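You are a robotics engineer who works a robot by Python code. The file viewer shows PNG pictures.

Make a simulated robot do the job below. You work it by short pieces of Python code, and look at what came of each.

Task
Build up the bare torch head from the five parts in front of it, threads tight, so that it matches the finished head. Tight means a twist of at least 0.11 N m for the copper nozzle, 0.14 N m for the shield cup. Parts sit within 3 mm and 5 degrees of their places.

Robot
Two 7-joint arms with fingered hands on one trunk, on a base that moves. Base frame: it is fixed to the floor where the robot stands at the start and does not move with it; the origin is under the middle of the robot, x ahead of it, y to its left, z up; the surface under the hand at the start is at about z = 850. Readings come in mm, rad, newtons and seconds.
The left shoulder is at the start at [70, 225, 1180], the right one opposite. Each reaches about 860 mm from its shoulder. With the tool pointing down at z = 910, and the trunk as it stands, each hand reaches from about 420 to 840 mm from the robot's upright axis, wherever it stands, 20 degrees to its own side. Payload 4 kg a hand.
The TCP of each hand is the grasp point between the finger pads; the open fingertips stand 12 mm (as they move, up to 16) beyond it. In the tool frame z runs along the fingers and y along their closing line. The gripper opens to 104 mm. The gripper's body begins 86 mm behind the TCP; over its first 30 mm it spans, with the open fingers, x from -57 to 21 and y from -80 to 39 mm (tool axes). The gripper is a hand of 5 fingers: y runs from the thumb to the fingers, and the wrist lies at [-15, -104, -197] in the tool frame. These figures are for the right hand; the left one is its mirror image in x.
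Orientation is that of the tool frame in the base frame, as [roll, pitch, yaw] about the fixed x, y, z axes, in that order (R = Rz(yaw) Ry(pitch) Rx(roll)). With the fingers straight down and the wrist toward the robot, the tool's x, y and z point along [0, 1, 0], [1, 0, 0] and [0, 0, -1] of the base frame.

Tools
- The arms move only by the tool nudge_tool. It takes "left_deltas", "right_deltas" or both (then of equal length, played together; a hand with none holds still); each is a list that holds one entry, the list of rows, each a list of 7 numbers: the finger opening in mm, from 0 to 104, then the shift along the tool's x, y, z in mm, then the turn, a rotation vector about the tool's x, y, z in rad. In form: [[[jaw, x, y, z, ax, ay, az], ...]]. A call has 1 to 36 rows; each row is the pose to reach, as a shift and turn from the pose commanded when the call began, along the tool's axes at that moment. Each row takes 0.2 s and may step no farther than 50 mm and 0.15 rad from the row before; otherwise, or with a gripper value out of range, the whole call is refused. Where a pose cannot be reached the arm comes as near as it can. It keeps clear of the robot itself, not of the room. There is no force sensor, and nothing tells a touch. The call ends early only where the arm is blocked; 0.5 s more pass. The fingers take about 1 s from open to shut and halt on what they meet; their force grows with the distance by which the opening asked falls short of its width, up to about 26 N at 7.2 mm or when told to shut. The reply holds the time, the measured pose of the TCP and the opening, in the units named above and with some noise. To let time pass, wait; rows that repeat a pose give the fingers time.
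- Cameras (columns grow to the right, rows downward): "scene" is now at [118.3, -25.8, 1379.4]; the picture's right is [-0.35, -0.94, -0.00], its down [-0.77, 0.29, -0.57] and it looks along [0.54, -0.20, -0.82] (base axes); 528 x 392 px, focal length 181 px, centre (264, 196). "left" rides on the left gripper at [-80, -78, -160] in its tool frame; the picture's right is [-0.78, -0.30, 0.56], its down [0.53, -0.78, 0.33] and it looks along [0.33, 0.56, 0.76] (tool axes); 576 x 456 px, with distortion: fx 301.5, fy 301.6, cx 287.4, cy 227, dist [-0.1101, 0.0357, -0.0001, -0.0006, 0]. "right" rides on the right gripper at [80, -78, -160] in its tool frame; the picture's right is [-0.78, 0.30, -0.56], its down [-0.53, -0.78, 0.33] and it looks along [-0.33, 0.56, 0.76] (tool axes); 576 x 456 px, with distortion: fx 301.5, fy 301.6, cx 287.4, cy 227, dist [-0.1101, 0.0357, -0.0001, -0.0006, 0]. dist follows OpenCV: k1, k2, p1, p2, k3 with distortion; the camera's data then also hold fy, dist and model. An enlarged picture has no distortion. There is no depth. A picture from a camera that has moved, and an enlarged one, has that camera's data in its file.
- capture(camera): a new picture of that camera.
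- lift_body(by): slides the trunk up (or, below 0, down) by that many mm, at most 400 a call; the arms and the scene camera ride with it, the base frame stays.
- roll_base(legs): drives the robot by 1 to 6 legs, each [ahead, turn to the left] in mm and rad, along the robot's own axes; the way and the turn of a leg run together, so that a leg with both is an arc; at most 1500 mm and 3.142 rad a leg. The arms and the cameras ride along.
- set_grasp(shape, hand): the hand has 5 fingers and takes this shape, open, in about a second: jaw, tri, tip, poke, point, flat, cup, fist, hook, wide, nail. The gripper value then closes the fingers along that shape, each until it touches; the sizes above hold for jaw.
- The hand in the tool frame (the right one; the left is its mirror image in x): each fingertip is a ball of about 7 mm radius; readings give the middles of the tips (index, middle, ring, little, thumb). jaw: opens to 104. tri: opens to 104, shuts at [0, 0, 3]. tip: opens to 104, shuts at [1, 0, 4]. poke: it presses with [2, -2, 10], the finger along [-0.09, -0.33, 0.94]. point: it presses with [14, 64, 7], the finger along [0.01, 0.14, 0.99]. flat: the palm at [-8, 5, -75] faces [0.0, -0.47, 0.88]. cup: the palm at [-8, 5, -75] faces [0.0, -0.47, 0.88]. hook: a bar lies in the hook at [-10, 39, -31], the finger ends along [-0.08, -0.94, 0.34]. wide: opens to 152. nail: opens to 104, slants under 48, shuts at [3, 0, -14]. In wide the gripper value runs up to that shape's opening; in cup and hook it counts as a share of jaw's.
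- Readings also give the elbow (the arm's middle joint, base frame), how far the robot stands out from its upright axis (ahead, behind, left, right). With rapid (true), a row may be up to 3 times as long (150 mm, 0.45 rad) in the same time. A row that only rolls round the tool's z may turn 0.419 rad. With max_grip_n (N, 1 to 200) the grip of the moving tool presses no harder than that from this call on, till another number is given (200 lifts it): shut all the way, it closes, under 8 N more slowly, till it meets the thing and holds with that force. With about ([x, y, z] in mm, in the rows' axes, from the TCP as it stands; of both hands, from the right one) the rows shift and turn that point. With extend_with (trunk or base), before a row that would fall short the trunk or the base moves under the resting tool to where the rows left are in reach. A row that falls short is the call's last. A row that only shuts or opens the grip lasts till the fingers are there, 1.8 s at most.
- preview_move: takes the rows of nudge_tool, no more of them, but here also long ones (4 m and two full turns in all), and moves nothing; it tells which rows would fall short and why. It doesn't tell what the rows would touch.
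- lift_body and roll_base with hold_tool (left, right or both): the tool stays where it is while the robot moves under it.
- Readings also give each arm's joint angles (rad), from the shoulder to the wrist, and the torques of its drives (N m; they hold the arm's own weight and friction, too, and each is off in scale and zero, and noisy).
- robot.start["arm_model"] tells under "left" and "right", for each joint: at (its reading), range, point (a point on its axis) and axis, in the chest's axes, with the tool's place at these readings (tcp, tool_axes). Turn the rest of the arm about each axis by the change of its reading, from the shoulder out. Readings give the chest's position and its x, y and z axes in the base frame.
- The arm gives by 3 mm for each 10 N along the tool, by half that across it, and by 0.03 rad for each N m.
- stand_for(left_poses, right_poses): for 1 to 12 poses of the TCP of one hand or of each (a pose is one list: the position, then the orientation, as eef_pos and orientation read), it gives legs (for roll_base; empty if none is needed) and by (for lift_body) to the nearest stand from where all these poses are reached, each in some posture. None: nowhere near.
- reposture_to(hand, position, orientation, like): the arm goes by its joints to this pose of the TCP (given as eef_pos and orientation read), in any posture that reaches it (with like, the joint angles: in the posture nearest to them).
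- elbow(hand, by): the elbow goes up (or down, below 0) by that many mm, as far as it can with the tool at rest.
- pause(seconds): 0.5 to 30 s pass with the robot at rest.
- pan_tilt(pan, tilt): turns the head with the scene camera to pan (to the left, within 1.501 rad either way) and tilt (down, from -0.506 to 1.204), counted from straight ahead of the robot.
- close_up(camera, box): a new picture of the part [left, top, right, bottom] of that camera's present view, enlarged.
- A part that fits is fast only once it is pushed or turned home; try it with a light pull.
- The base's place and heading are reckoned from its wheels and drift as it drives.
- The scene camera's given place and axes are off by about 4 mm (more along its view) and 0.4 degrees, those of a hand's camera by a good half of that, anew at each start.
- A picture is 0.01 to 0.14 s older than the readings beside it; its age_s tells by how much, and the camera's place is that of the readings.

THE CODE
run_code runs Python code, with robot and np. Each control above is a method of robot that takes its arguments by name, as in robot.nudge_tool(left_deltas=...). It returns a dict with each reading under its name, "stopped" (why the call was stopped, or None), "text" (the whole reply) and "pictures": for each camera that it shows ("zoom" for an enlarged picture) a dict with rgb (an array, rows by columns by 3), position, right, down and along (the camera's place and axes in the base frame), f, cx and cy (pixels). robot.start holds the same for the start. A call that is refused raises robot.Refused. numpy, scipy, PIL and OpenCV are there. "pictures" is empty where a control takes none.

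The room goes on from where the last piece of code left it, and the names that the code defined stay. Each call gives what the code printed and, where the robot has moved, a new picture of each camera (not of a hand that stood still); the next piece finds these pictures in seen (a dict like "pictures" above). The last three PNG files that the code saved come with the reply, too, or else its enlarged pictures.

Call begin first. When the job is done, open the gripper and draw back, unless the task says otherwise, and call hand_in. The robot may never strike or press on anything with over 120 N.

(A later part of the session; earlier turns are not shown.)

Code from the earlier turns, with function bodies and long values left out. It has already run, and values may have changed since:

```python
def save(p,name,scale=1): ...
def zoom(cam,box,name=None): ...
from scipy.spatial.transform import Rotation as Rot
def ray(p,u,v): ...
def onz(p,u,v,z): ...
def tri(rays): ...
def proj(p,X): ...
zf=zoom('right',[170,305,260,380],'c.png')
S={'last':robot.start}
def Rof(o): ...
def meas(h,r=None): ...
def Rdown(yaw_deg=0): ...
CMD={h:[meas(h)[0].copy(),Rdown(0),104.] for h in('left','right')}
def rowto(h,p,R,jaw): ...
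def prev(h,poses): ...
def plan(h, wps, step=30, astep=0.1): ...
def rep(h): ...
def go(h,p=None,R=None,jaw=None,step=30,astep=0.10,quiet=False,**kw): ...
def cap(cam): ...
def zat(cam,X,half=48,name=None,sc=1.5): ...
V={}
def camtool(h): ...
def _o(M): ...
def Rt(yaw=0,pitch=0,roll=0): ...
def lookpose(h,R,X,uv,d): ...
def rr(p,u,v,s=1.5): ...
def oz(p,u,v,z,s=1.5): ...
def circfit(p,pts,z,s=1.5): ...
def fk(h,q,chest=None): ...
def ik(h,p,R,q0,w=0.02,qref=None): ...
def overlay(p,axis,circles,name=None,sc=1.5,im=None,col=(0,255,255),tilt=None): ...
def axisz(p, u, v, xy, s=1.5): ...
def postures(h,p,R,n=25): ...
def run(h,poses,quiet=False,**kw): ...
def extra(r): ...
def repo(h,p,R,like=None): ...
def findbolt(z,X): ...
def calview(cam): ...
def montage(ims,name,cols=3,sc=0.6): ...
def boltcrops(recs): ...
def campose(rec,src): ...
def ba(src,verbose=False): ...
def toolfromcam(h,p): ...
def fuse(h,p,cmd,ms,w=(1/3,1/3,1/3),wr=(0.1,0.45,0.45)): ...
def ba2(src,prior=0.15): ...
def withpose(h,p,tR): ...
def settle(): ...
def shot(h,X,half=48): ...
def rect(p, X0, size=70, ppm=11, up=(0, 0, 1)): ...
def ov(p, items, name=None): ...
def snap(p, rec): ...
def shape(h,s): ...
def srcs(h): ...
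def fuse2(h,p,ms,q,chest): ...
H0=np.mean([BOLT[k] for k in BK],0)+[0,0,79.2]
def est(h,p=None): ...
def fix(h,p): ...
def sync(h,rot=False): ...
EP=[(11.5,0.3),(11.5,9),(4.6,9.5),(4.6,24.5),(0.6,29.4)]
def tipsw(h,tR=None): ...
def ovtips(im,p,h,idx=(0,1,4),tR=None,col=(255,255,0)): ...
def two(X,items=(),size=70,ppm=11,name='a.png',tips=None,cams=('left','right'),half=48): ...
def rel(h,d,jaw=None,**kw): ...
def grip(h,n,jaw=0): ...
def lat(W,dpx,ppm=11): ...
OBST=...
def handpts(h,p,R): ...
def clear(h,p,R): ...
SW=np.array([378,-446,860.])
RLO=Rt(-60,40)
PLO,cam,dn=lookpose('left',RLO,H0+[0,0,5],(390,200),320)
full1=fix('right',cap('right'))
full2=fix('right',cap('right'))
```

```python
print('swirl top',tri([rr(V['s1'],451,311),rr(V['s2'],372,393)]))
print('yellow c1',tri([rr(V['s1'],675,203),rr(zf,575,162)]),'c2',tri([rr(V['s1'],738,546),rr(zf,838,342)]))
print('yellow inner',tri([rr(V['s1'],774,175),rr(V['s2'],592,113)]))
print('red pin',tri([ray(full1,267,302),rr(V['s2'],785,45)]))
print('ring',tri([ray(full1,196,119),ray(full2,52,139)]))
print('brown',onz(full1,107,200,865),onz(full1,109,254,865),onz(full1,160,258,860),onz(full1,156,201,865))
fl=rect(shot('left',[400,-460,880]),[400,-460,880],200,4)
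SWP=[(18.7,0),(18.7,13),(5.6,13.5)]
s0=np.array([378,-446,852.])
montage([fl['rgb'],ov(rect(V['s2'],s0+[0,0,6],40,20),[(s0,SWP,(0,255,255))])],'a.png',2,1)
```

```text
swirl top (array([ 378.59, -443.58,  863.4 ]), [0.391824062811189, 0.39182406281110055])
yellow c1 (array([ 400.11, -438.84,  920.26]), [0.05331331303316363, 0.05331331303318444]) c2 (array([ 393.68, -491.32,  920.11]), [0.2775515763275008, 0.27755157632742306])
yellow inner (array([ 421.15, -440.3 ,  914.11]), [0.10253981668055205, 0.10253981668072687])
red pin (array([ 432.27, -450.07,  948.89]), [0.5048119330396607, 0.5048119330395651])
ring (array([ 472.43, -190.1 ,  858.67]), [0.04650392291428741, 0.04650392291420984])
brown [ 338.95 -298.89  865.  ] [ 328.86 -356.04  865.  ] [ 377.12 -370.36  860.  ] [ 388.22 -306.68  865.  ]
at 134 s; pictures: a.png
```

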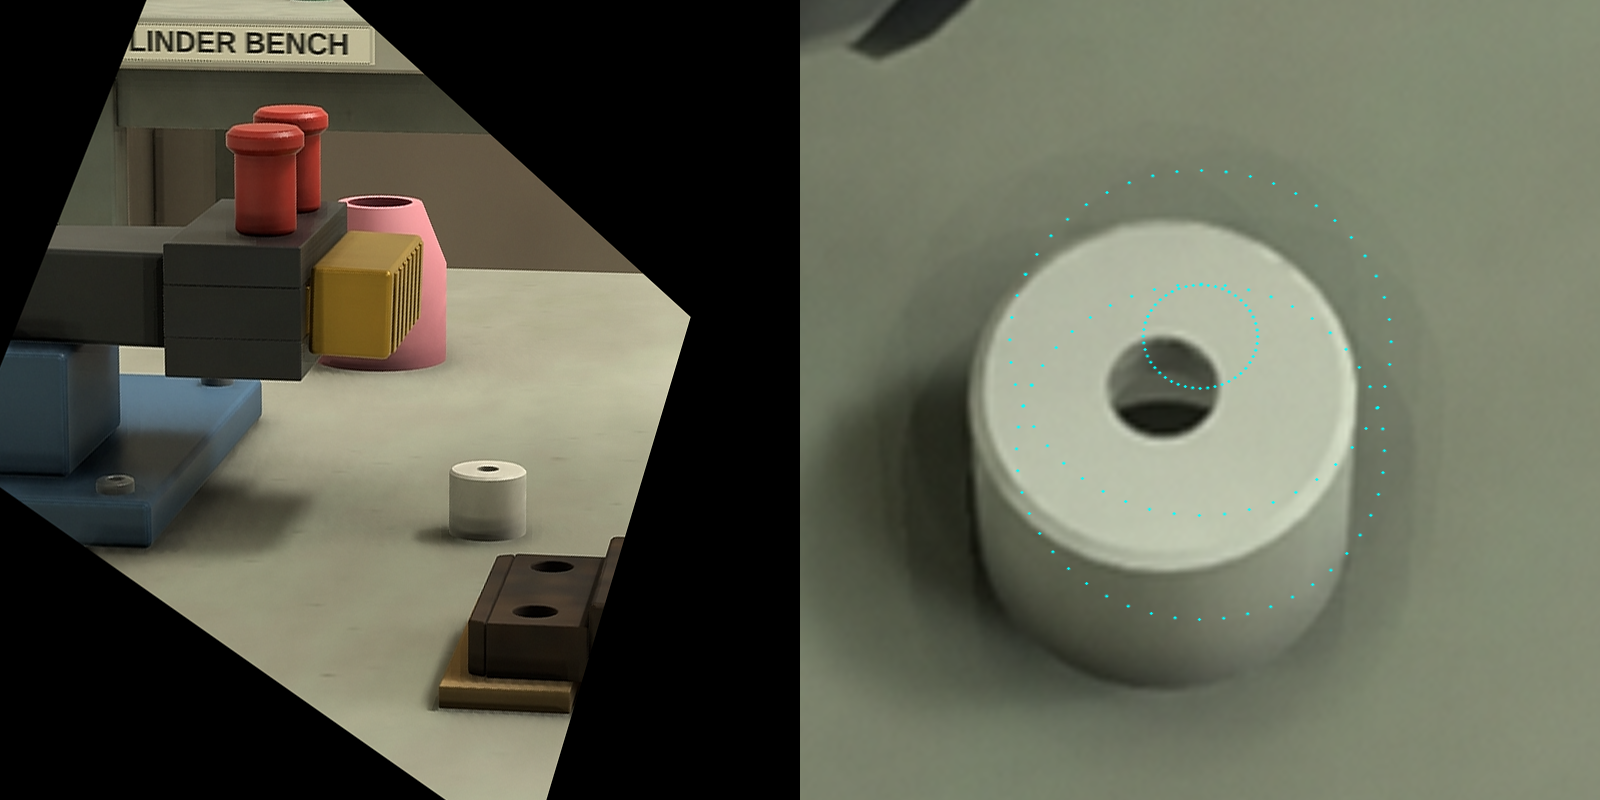

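```python
print('swirl top',tri([rr(V['s1'],451,311),rr(V['s2'],372,393),ray(fl,488,468.5)]))
print('yellow',tri([rr(V['s1'],675,203),rr(zf,575,162),ray(fl,389,272)]))
for yaw in(-60,-80,-97,-110):
    print(yaw)
    for z in(862,990):
        for o in postures('right',np.array([378.6,-444,z]),Rt(yaw,0),12)[:3]: print('  ',z,o)
print(prev('right',[([380,-400,1000],Rt(-50,0)),([378,-444,1000],Rt(-97,0)),([378,-444,862],Rt(-97,0))]))
```

```text
swirl top (array([ 377.93, -443.01,  866.31]), [0.6789696936298103, 0.7198031859979053, 0.24685736499631208])
yellow (array([ 401.67, -439.56,  916.19]), [0.7067407426604584, 0.9178528242291873, 0.4714988738703833])
-60
   862 (array([ 0.07,  0.03,  0.52,  2.28, -0.32, -1.76,  0.37]), np.float64(0.23636165007580834), array([ 111.05, -243.65,  854.8 ]))
   862 (array([ 0.17,  1.53, -0.62,  2.28,  0.61, -1.47,  1.95]), np.float64(0.2362178396151351), array([  90.73, -553.01, 1159.75]))
   862 (array([ 0.05,  0.06,  0.5 ,  2.28,  2.84,  1.78, -2.74]), np.float64(0.020004762928155895), array([ 105.29, -253.97,  854.92]))
   990 (array([ 0.53,  1.69, -0.56,  2.37,  0.99, -1.62,  1.8 ]), np.float64(0.14523749410702047), array([  70.52, -552.7 , 1215.89]))
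   990 (array([-0.06,  1.22,  0.27,  2.37,  0.76, -1.99,  1.48]), np.float64(0.02000000000012947), array([  82.84, -535.99, 1074.19]))
   990 (array([ 0.63, -0.12,  0.66,  2.37, -0.76, -1.99, -0.23]), np.float64(0.020000000000001128), array([ 277.6 , -196.61,  926.11]))
-80
   862 (array([ 0.57,  1.4 , -0.94,  2.21, -2.43,  1.76, -0.95]), np.float64(0.25119815513146504), array([ 119.81, -545.99, 1127.02]))
   862 (array([ 0.27, -0.22,  0.6 ,  2.21, -0.76, -1.69,  0.41]), np.float64(0.17889043752542894), array([ 174.22, -162.08,  874.54]))
   862 (array([-0.79,  2.39, -0.05,  2.21, -2.11,  1.03, -0.36]), np.float64(0.17363696236466897), array([ 255.94, -449.31, 1337.29]))
   990 (array([-0.28,  1.91,  0.13,  2.29,  1.2 , -1.63,  2.24]), np.float64(0.21954308466289563), array([ 120.48, -533.84, 1285.61]))
   990 (array([-0.3 ,  2.5 , -0.17,  2.29, -1.74,  1.02, -0.73]), np.float64(0.061163990784998123), array([ 166.31, -422.85, 1428.23]))
   990 (array([ 2.5 , -0.21,  2.53,  2.29, -0.94,  0.06, -1.14]), np.float64(0.036163689357858075), array([ 278.27, -165.79, 1432.77]))
-97
   862 (array([-0.92,  2.12,  0.29,  2.12,  1.18, -1.39,  2.75]), np.float64(0.23209034274254736), array([ 223.62, -501.73, 1274.95]))
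   862 (array([ 0.37, -0.28,  0.62,  2.12, -1.01, -1.71,  0.63]), np.float64(0.12265902871149803), array([ 202.81, -144.26,  889.99]))
   862 (array([ 0.75,  1.32, -1.07,  2.12, -2.3 ,  1.91, -0.71]), np.float64(0.09273943472099488), array([ 145.53, -538.69, 1115.18]))
   990 (array([-0.4 ,  2.15,  0.14,  2.2 ,  1.45, -1.53,  2.53]), np.float64(0.31459759298743917), array([ 160.55, -497.71, 1344.  ]))
   990 (array([ 0.67, -0.17,  0.54,  2.2 , -1.23, -1.95,  0.32]), np.float64(0.05389386774132099), array([ 287.39, -176.87,  937.31]))
   990 (array([ 2.46, -0.24,  2.55,  2.2 , -0.33,  0.3 , -1.47]), np.float64(0.020000000040117705), array([ 287.57, -155.6 , 1422.09]))
-110
   862 (array([ 0.42, -0.26,  0.62,  2.03, -1.12, -1.79,  0.83]), np.float64(0.1403481802108772), array([ 217.65, -149.82,  895.69]))
   862 (array([-0.93,  2.23,  0.26,  2.03,  1.39, -1.34,  2.89]), np.float64(0.11654563516879479), array([ 247.65, -480.97, 1290.69]))
   862 (array([ 0.86,  1.27, -1.16,  2.03, -2.18,  1.99, -0.52]), np.float64(0.020000000023905784), array([ 162.74, -533.63, 1113.15]))
   990 (array([-0.46,  2.29,  0.12,  2.11,  1.64, -1.47,  2.67]), np.float64(0.27178821800309816), array([ 185.47, -469.64, 1371.05]))
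   990 (array([-0.45,  2.55, -0.05,  2.11, -1.36,  1.21, -0.51]), np.float64(0.02000844960157888), array([ 205.97, -409.82, 1419.62]))
   990 (array([ 0.71, -0.18,  0.54,  2.11, -1.37, -1.99,  0.5 ]), np.float64(0.020003352571886346), array([ 295.88, -176.19,  945.24]))
every row is in reach
right fingertips at the last pose, as now bent (base frame): [[383.0, -472.0, 857.0], [367.0, -470.0, 857.0], [354.0, -435.0, 916.0], [343.0, -432.0, 923.0], [381.0, -417.0, 858.0]]
at 134 s; pictures: scene
```

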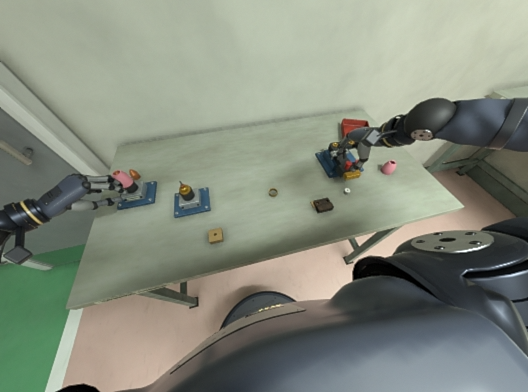

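```python
s0=np.array([378,-443.2,850.3]); SWP=[(19,0),(19,15.3),(5.6,16)]
RS=Rot.from_rotvec(np.radians(6)*np.array([-0.12,-0.993,0])).as_matrix()@Rt(-95,0); print(RS)
gs=s0+[0,0,13.7]-RS@np.array([0,0.7,0])
go('right',[378,-420,1000],Rt(-50,0),jaw=34); go('right',gs+[-5,0,125],RS); print(S['last']['right_joint angles'])
go('right',gs+[-8,0,75],RS,step=12); sync('right'); print(S['last']['right_joint angles'])
def twoX(Xs,cams,items=(),sizes=(70,70),N=770,tips=None,name='a.png',halfs=(48,48)):
    out=[];ims=[]
    for X,c,s,hf in zip(Xs,cams,sizes,halfs):
        p=rect(shot(c,X,hf),X,s,N/s); out.append(p); im=ov(p,items)
        if tips: im=ovtips(im,p,tips)
        ims.append(im)
    montage(ims,name,len(cams),1); return out
W=twoX([s0+[0,0,8],s0+[0,0,60]],('right','left'),[(s0,SWP,(0,255,255))],(70,160),tips='right')
```

```text
[[ 0.99 -0.09  0.1 ]
 [-0.09 -1.   -0.01]
 [ 0.1   0.   -0.99]]
right t 136.2 pos [ 378.8 -419.8  999.3] err [ 0.8  0.2 -0.7] rot err(mrad, base) [ 2.88 -2.81 -3.13] open 33.3
right t 138.4 pos [ 373.  -443.1  987.8] err [-0.06 -0.6  -1.2 ] rot err(mrad, base) [-2.78  3.94  0.76] open 33.3
[1.346, 1.466, -1.367, 2.304, 1.038, -2.019, 2.409]
right t 139.8 pos [ 369.9 -443.5  937.2] err [-0.16 -1.   -1.8 ] rot err(mrad, base) [-2.05  0.86  3.86] open 33.3
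sync right [-0.45 -1.41 -1.75] [-3.32  2.01  2.99]
[1.229, 1.463, -1.436, 2.293, 0.932, -1.906, 2.478]
at 140 s; pictures: scene, right, a.png
```

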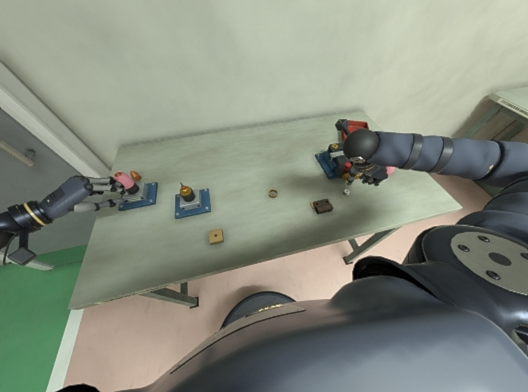

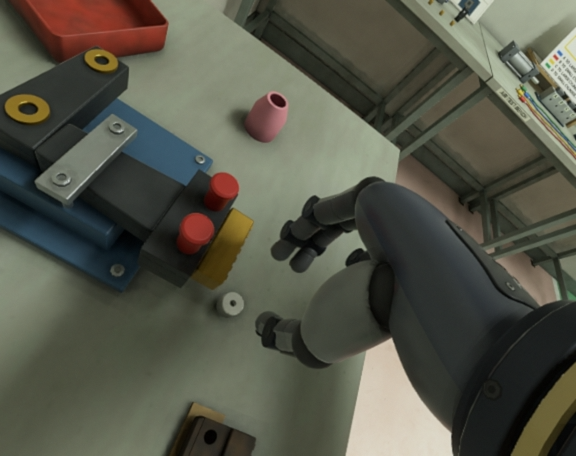

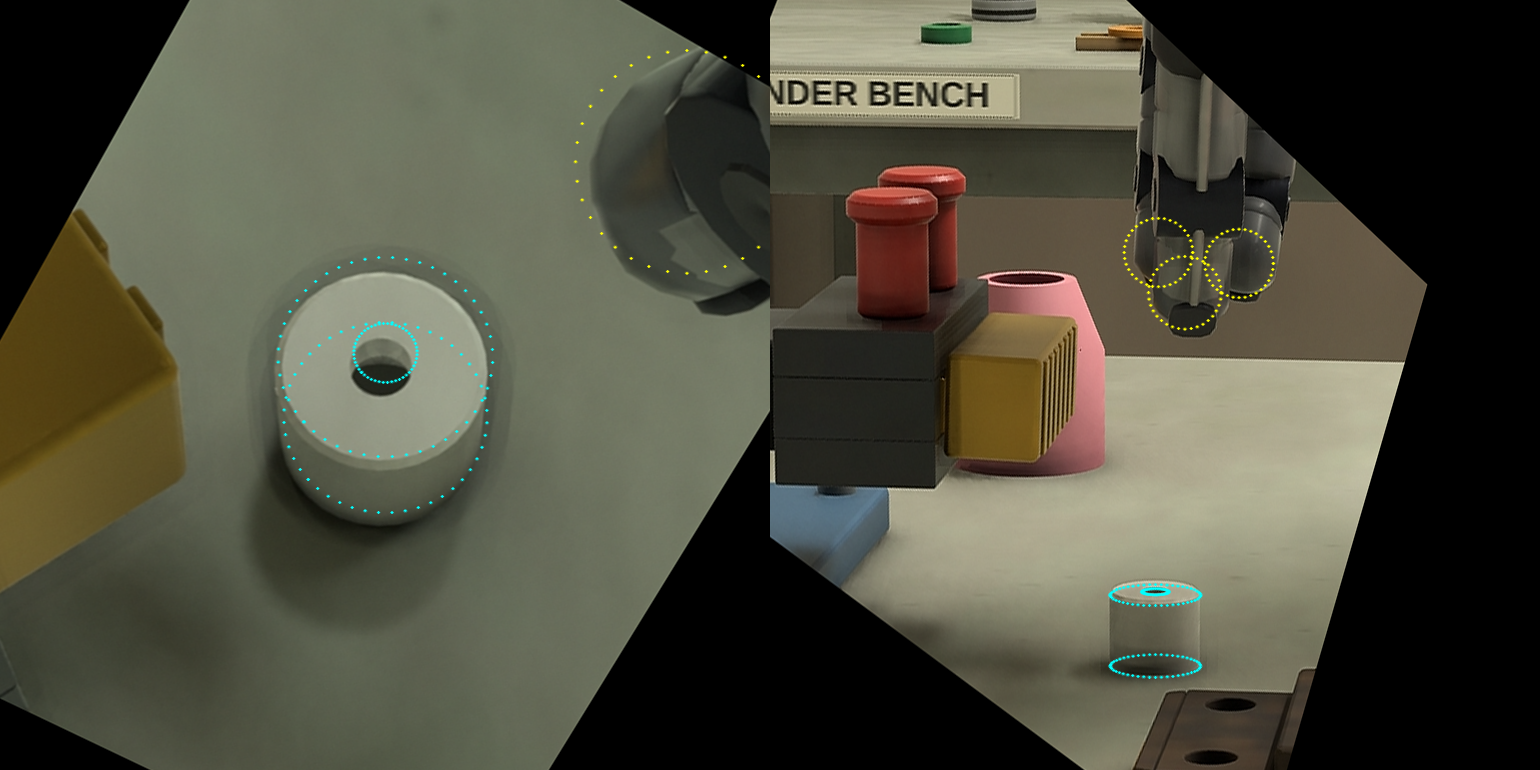

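```python
gs2=gs+[1.2,0.7,0]
go('right',gs2+[-1.5,0,14],step=8); settle(); print(est('right')[0],CMD['right'][0],S['last']['right_joint angles'])
W=twoX([s0+[0,0,8],s0+[0,0,40]],('right','left'),[(s0,SWP,(0,255,255))],(70,130),tips='right')
```

```text
right t 142.3 pos [ 378.7 -440.2  878. ] err [0.94 1.6  0.  ] rot err(mrad, base) [-2.05  0.86  3.86] open 33.3
[ 378.45 -440.79  878.3 ] [ 377.76 -441.8   878.  ] [1.112, 1.388, -1.503, 2.21, 0.819, -1.801, 2.552]
at 143 s; pictures: scene, right, a.png
```

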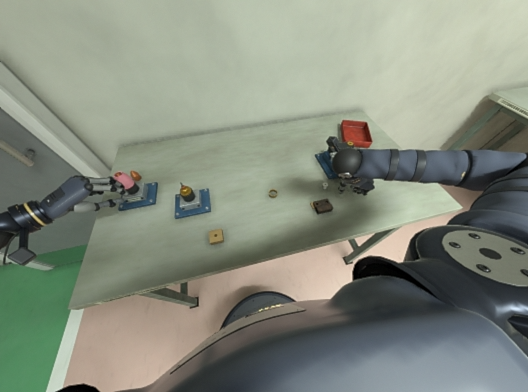

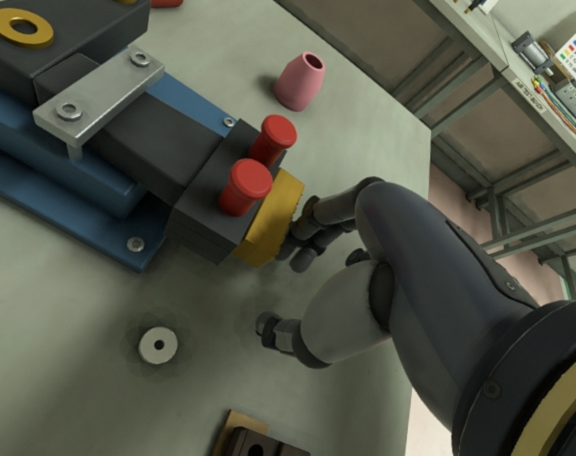

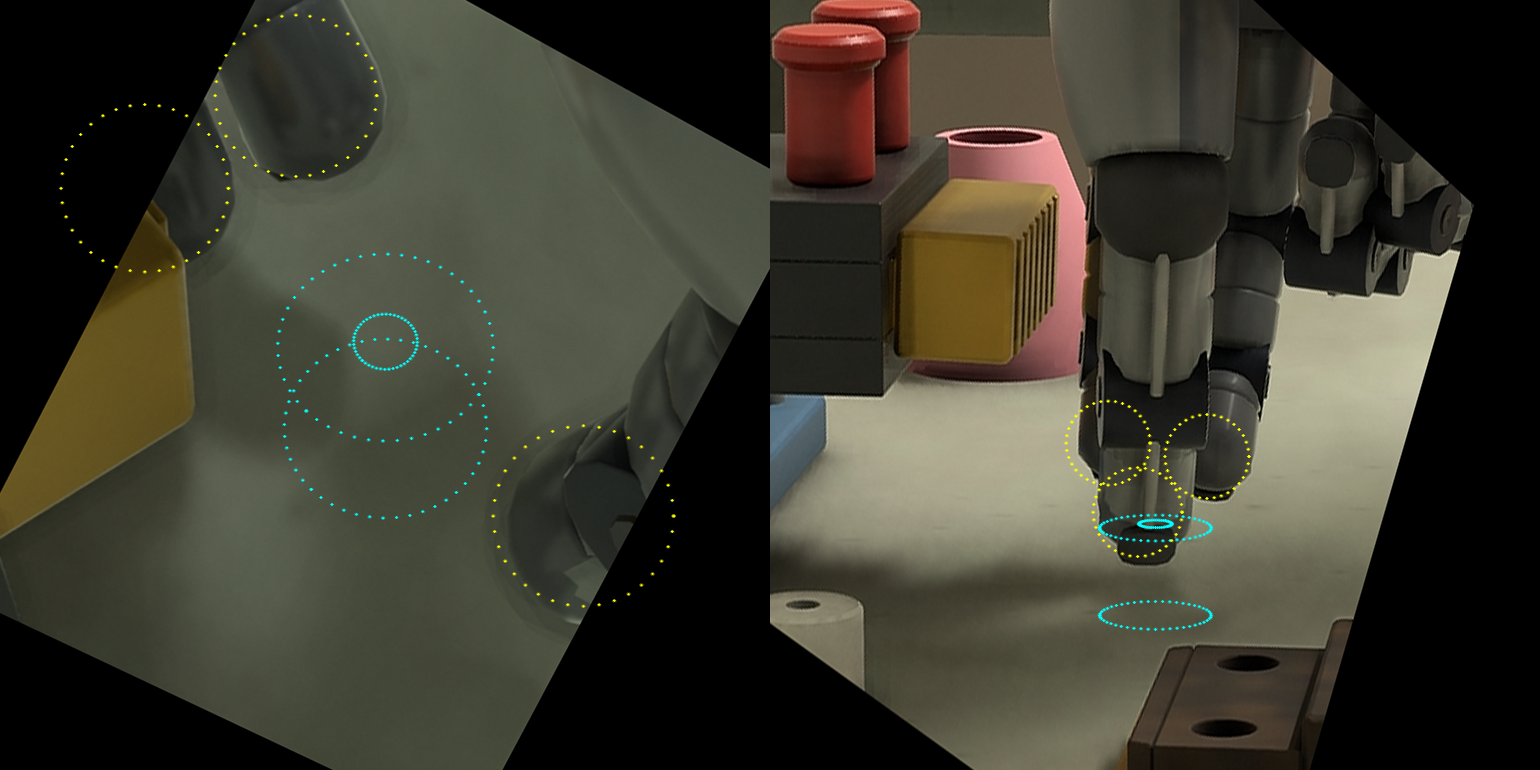

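```python
f3=fix('right',cap('right'))
s1=onz(f3,159,344,866.3); print(s1)
print('plate corner',onz(f3,143,268,858),'before',onz(full2,246,273,858),onz(full1,238,277,858))
print('brown',onz(f3,231,411,855), 'before',onz(full1,160,258,855),onz(full2,165,315,855))
s1[2]=850.3
W=twoX([s1+[0,0,8],s1+[0,0,20]],('right','left'),[(s1,SWP,(0,255,255))],(70,130))
print(S['last']['right_joint torques'])
```

```text
[ 434.64 -386.23  866.3 ]
plate corner [ 459.82 -423.42  858.  ] before [ 458.56 -422.86  858.  ] [ 460.44 -414.55  858.  ]
brown [ 381.43 -364.8   855.  ] before [ 378.49 -369.36  855.  ] [ 380.19 -365.77  855.  ]
[7.16, 4.62, 5.21, 0.86, -0.51, -0.42, -0.01]
at 143 s; pictures: a.png
```

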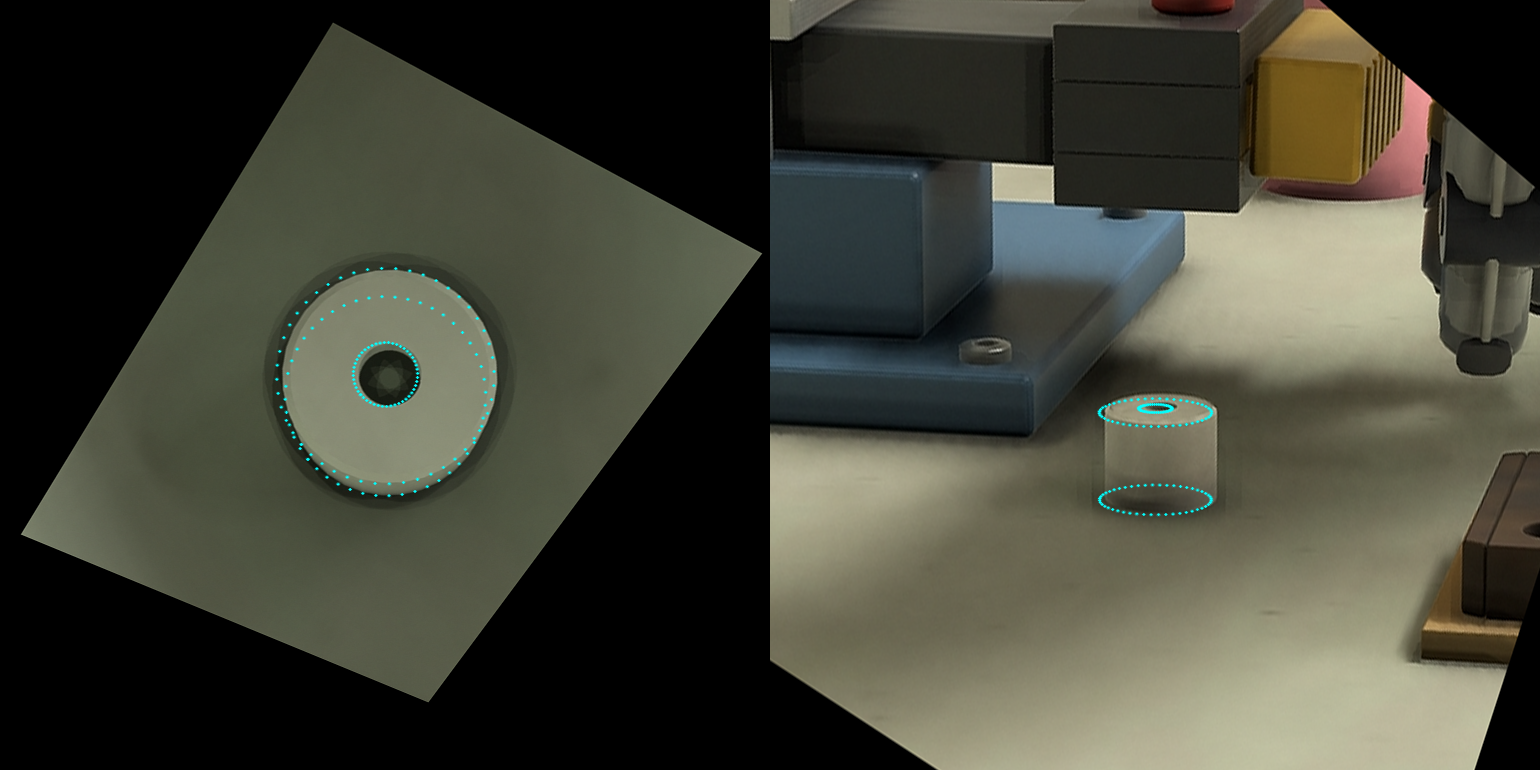

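```python
go('right',CMD['right'][0]+[-12,0,120],step=15)
print('black top corner',tri([rr(V['s1'],790,120),rr(V['s2'],583,67)]))
print('black low corner',tri([rr(V['s1'],714,147),rr(V['s2'],483,97)]))
print('pin',tri([ray(f3,250,178),rr(V['s2'],785,45)]))
print('black far corner',onz(f3,176,205,923),'near',onz(f3,231,240,923), 'steel bar',onz(f3,75,148,935))
s1=np.array([434.2,-386.4,850.3])
go('right',[430,-370,1020],Rt(-45,0)); go('right',[440,-360,1000],Rt(0,0)); sync('right'); print(S['last']['right_joint angles'])
W=twoX([s1+[0,0,8],CMD['right'][0]+[0,0,40]],('right','left'),[(s1,SWP,(0,255,255))],(70,150),tips='right')
```

```text
right t 146.6 pos [ 364.5 -442.3  999.2] err [-1.26 -0.5   1.2 ] rot err(mrad, base) [-2.05  0.86  3.86] open 33.3
black top corner (array([ 423.88, -432.51,  921.25]), [0.35474938484156143, 0.3547493848417296])
black low corner (array([ 423.78, -432.1 ,  889.11]), [0.28514032384687243, 0.28514032384691196])
pin (array([ 433.65, -451.84,  944.33]), [0.749868875054963, 0.7498688750552234])
black far corner [ 456.07 -435.52  923.  ] near [ 427.9  -431.33  923.  ] steel bar [ 497.47 -432.25  935.  ]
right t 148.8 pos [ 428.5 -368.3 1019.9] err [-1.5  1.7 -0.1] rot err(mrad, base) [-3.24 -1.84  3.6 ] open 33.3
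right t 150.8 pos [ 439.8 -358.9 1001.7] err [-0.2  1.1  1.7] rot err(mrad, base) [-4.    2.59  1.2 ] open 33.3
sync right [0.43 0.52 0.82] [-2.93  3.49 -1.1 ]
[1.527, 1.588, -1.522, 2.278, 1.131, -1.094, 0.798]
at 151 s; pictures: scene, right, a.png
```

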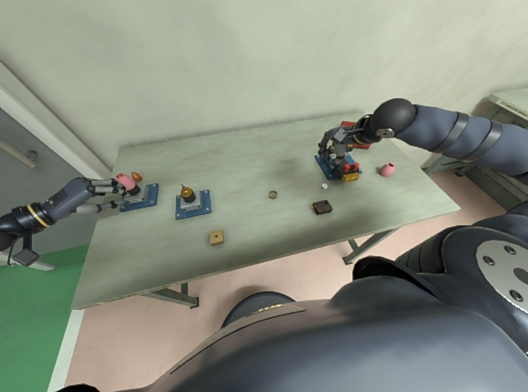

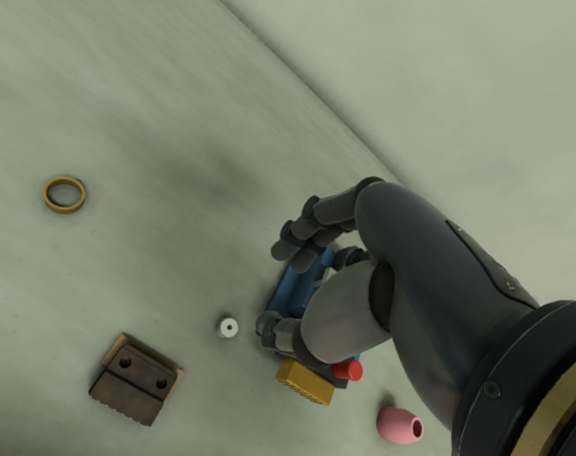

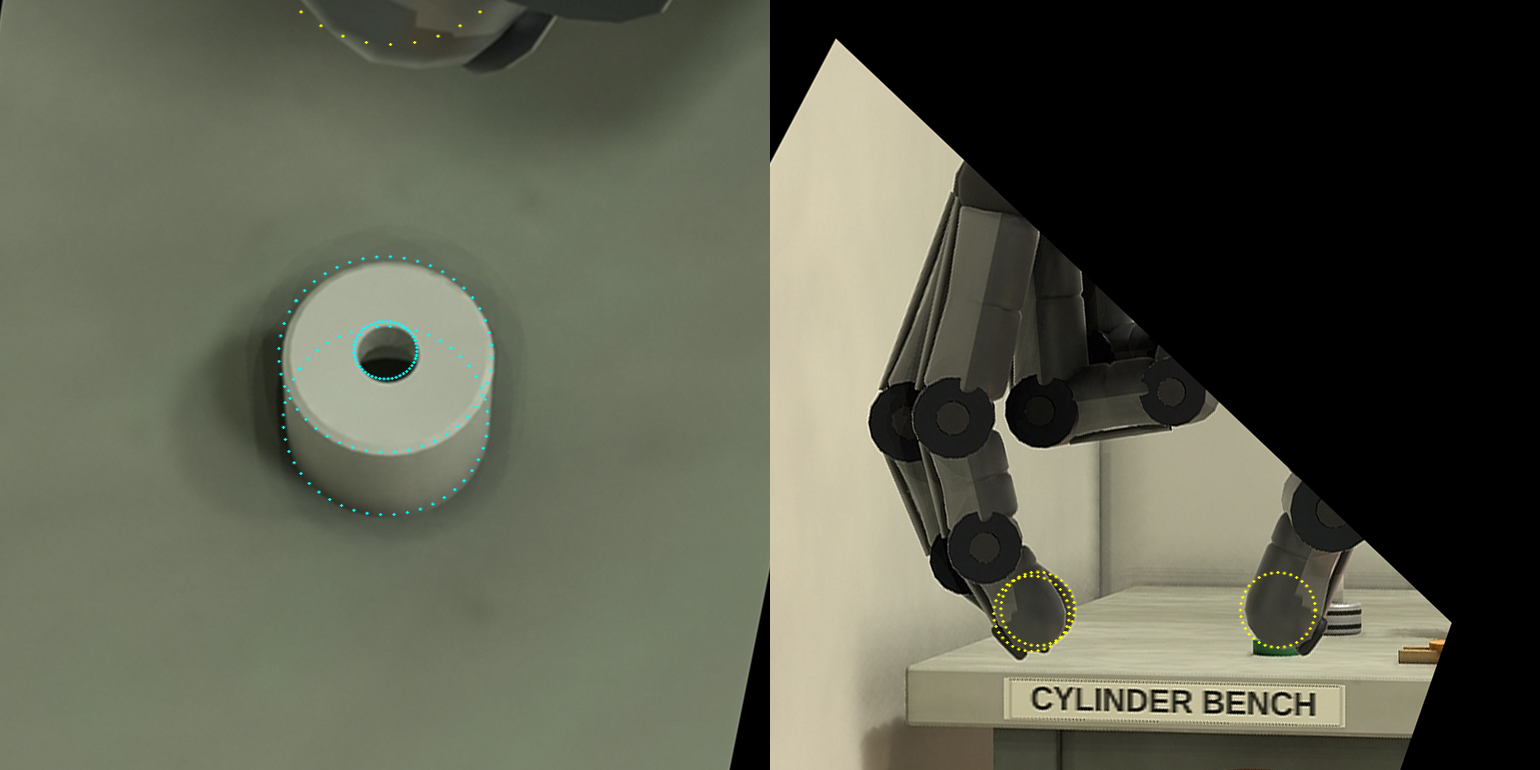

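```python
shape('right','tip'); go('right',jaw=34); sync('right')
RS=Rt(10,0,-20); print(RS)
gs=s1+[0,0,10.8]-RS@np.array([0.3,-0.6,3.7])
go('right',gs-RS[:,2]*110,RS); go('right',gs-RS[:,2]*45,step=10); sync('right'); print(S['last']['right_joint angles'])
W=twoX([s1+[0,0,8],s1+[0,0,40]],('right','left'),[(s1,SWP,(0,255,255))],(70,130),tips='right')
```

```text
tip 90.7 [[0.7, 57.3, 3.1], [-9.1, -3.3, -44.9], [-25.0, -6.8, -55.2], [-35.5, -7.7, -62.4], [0.0, -58.3, 0.2]] []
right t 154.0 pos [ 439.6 -358.9 1001.8] err [-0.83  0.58  0.98] rot err(mrad, base) [-4.    3.59 -0.8 ] open 31.7
sync right [-0.02 -0.13  0.05] [-3.81  3.51 -1.57]
[[-0.16  0.98  0.06]
 [ 0.93  0.17 -0.34]
 [-0.34  0.   -0.94]]
right t 155.7 pos [ 427.4 -347.1  968.9] err [-0.69  1.18  0.85] rot err(mrad, base) [-5.94  5.23 -0.6 ] open 33.6
right t 157.5 pos [ 431.9 -369.3  904.7] err [-0.05  0.87 -2.27] rot err(mrad, base) [-3.48  2.81  2.44] open 33.6
sync right [-0.4   1.36 -1.65] [-4.46  3.87  1.  ]
[1.283, 1.485, -1.67, 2.327, 0.543, -1.093, 0.866]
at 158 s; pictures: scene, right, a.png
```

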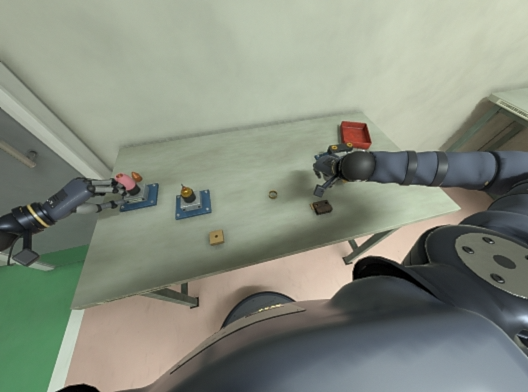

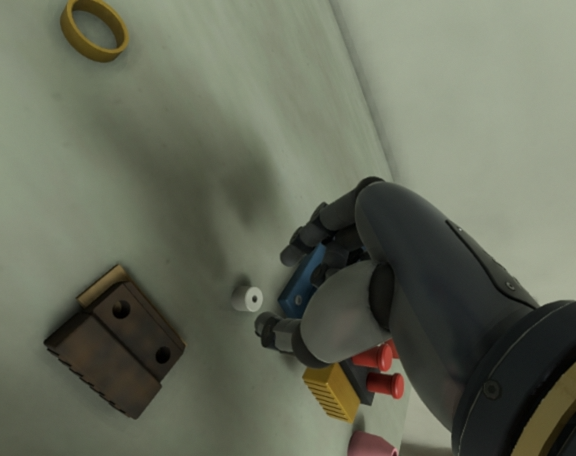

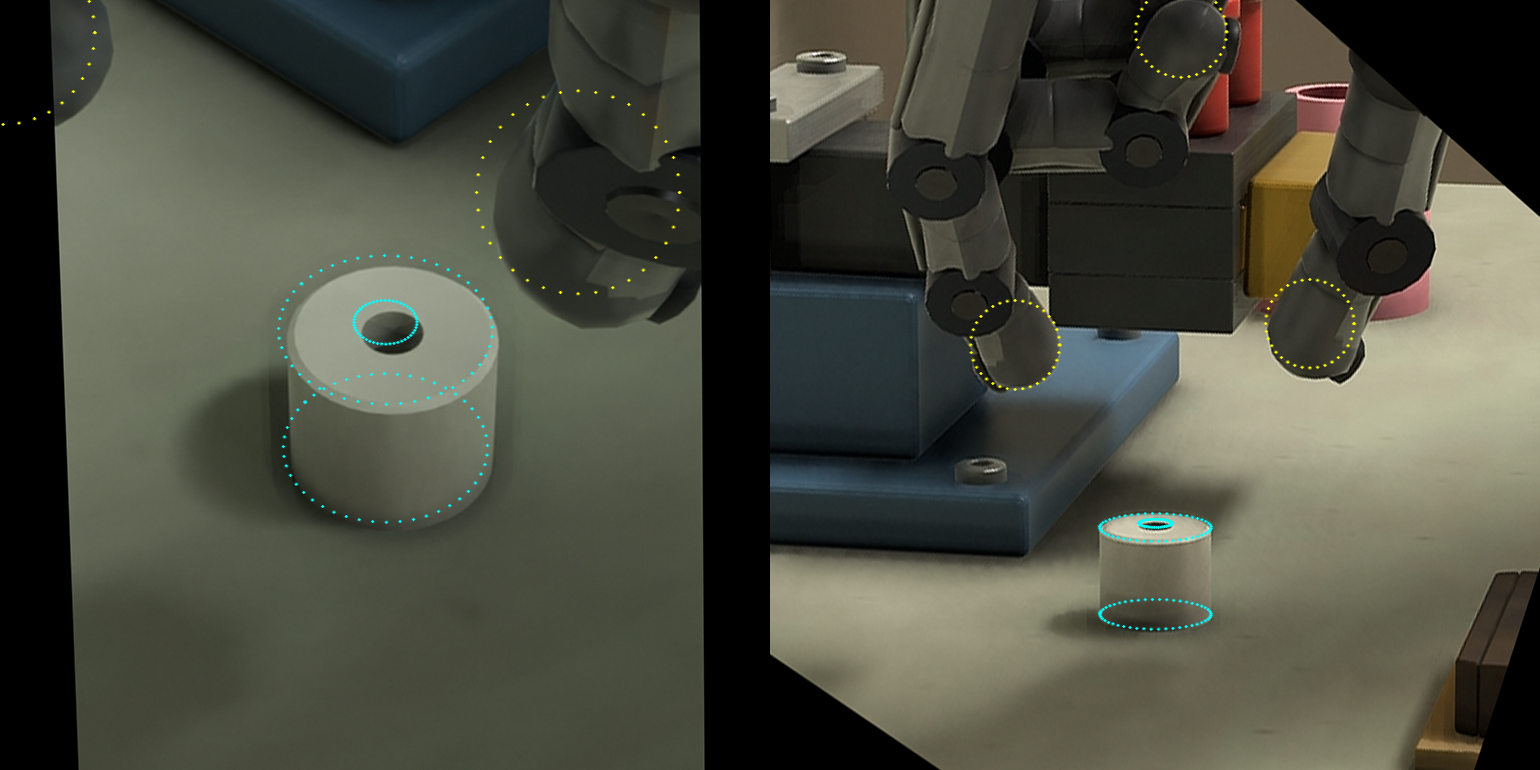

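```python
go('right',gs-RS[:,2]*16,step=5); settle(); print(est('right')[0]-CMD['right'][0])
W=twoX([s1+[0,0,8],s1+[0,0,30]],('right','left'),[(s1,SWP,(0,255,255))],(70,110),tips='right')
```

```text
right t 159.5 pos [ 433.8 -381.   880.6] err [ 0.13 -1.06  0.89] rot err(mrad, base) [-3.48  2.81  0.44] open 33.6
[ 0.71 -1.35  0.43]
at 160 s; pictures: scene, right, a.png
```

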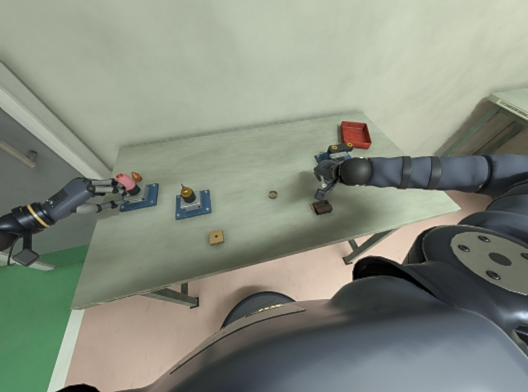

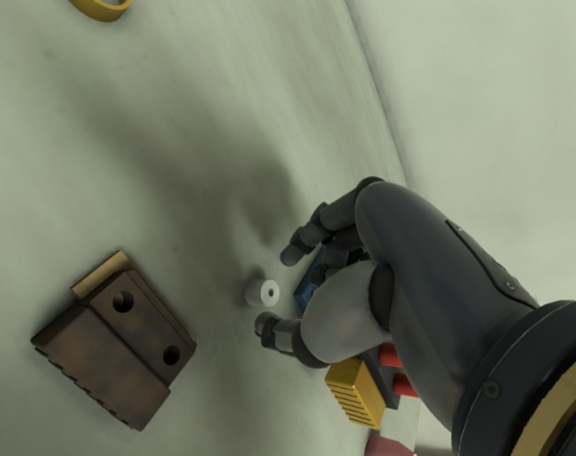

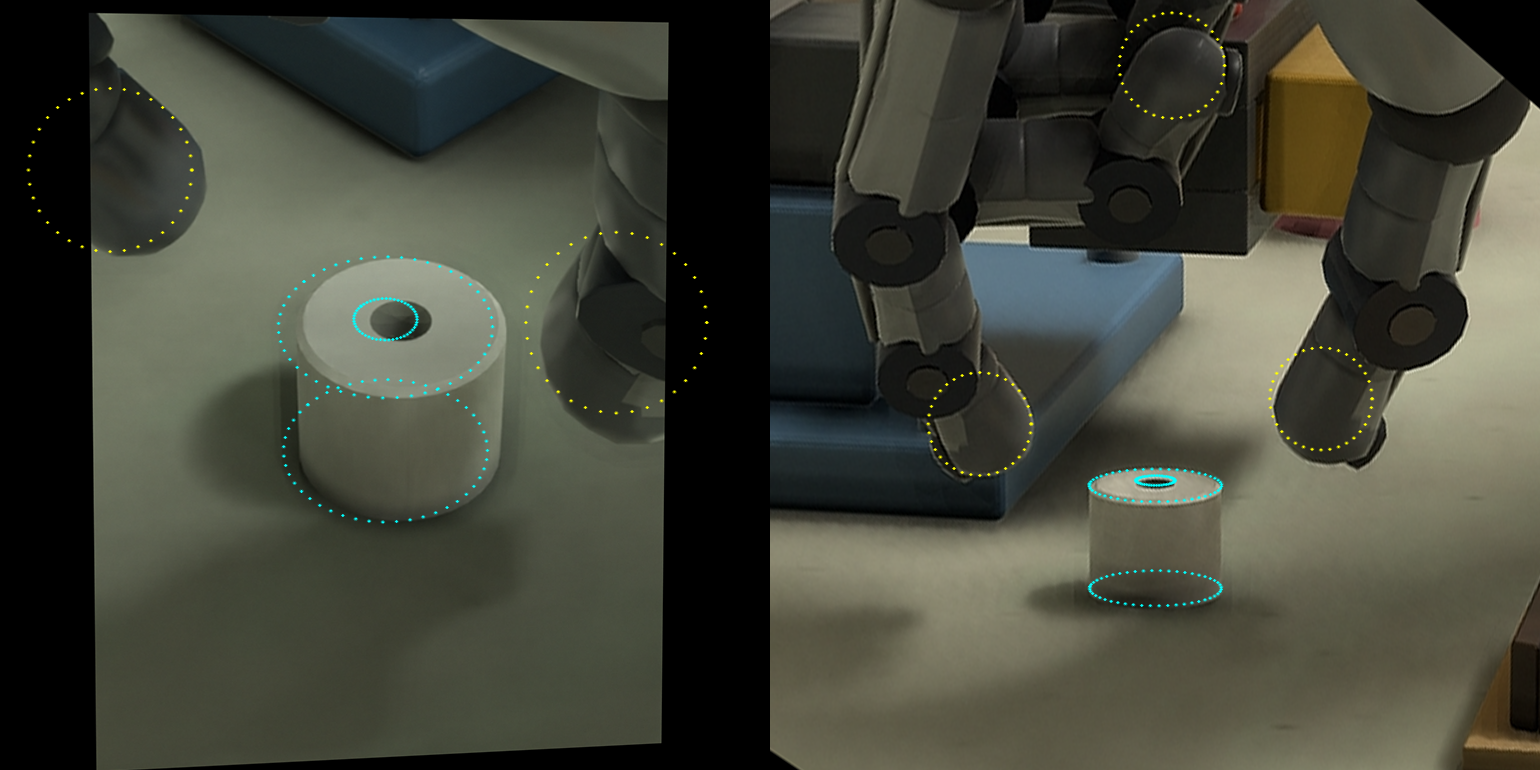

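```python
go('right',gs+[-0.5,1.0,0],step=4,jaw=28); settle(); print(est('right')[0]-gs)
W=twoX([s1+[0,0,8],s1+[0,0,20]],('right','left'),[(s1,SWP,(0,255,255))],(70,90),tips='right',halfs=(60,48))
```

```text
right t 161.1 pos [ 434.9 -385.3  864.2] err [ 0.78 -0.97 -0.48] rot err(mrad, base) [-3.81  4.66  0.75] open 25.3
[-0.15  0.96  0.51]
at 162 s; pictures: scene, right, a.png
```

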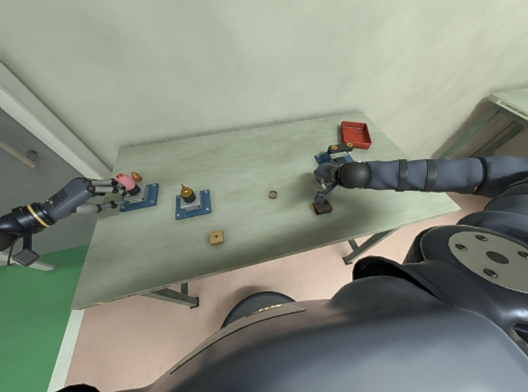

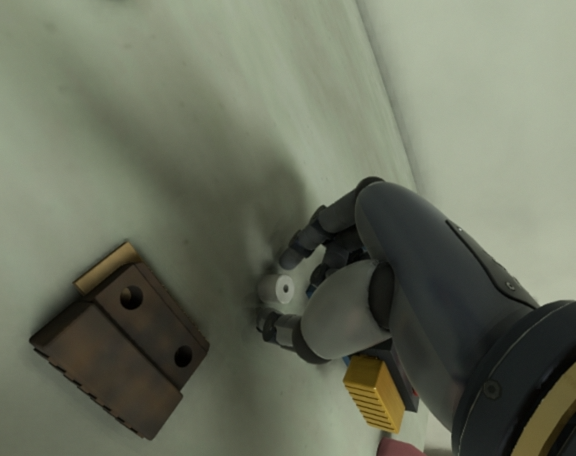

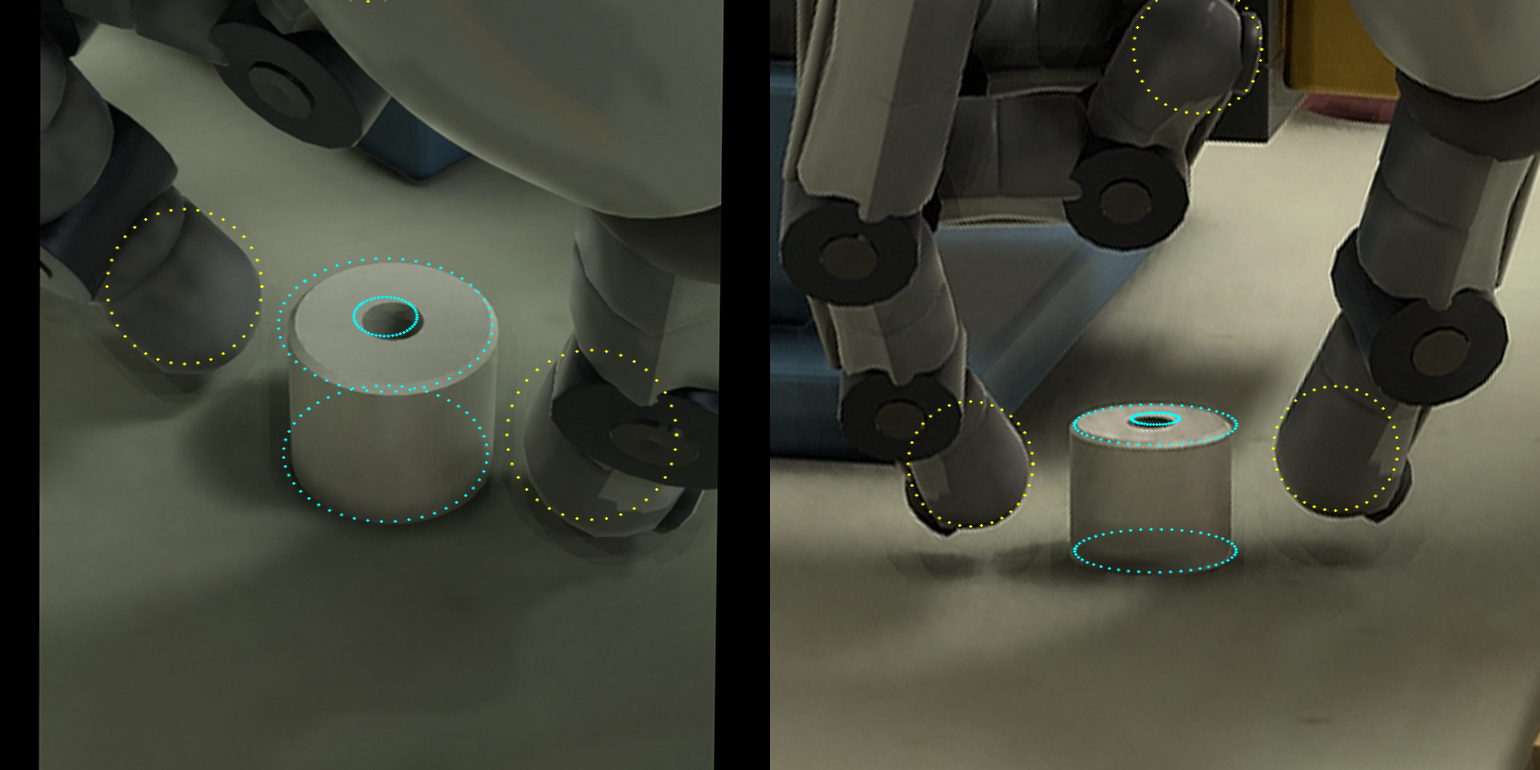

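```python
rel('right',[0,-0.9,-0.8]); settle()
grip('right',6)
rel('right',[0,2,15],step=4); settle()
W=twoX([s1+[0,2,22],s1+[0,2,25]],('right','left'),[(s1+[0,2,15],SWP,(0,255,255))],(70,90),halfs=(60,48))
print(S['last']['right_opening'],S['last']['right_fingertips'])
```

```text
right t 162.3 pos [ 433.7 -385.1  865.2] err [-0.42  0.13  1.32] rot err(mrad, base) [-3.81  4.66  0.75] open 25.3
right t 164.1 pos [ 433.7 -385.1  865.5] err [-0.42  0.13  1.62] rot err(mrad, base) [-3.48  2.81  0.44] open 11.6
11.4 [[-0.1, 15.0, 4.2], [-7.9, -3.7, -56.0], [-24.4, -7.2, -64.3], [-35.8, -8.1, -68.9], [-0.5, -14.3, 2.7]]
right t 165.9 pos [ 433.8 -384.3  878.7] err [-0.32 -1.07 -0.18] rot err(mrad, base) [-3.81  4.66  0.75] open 9.4
9.4 [[-0.2, 13.9, 5.5], [-8.4, -1.9, -57.4], [-24.9, -4.0, -66.8], [-36.7, -6.2, -71.3], [0.4, -14.3, 3.8]]
at 166 s; pictures: scene, right, a.png
```

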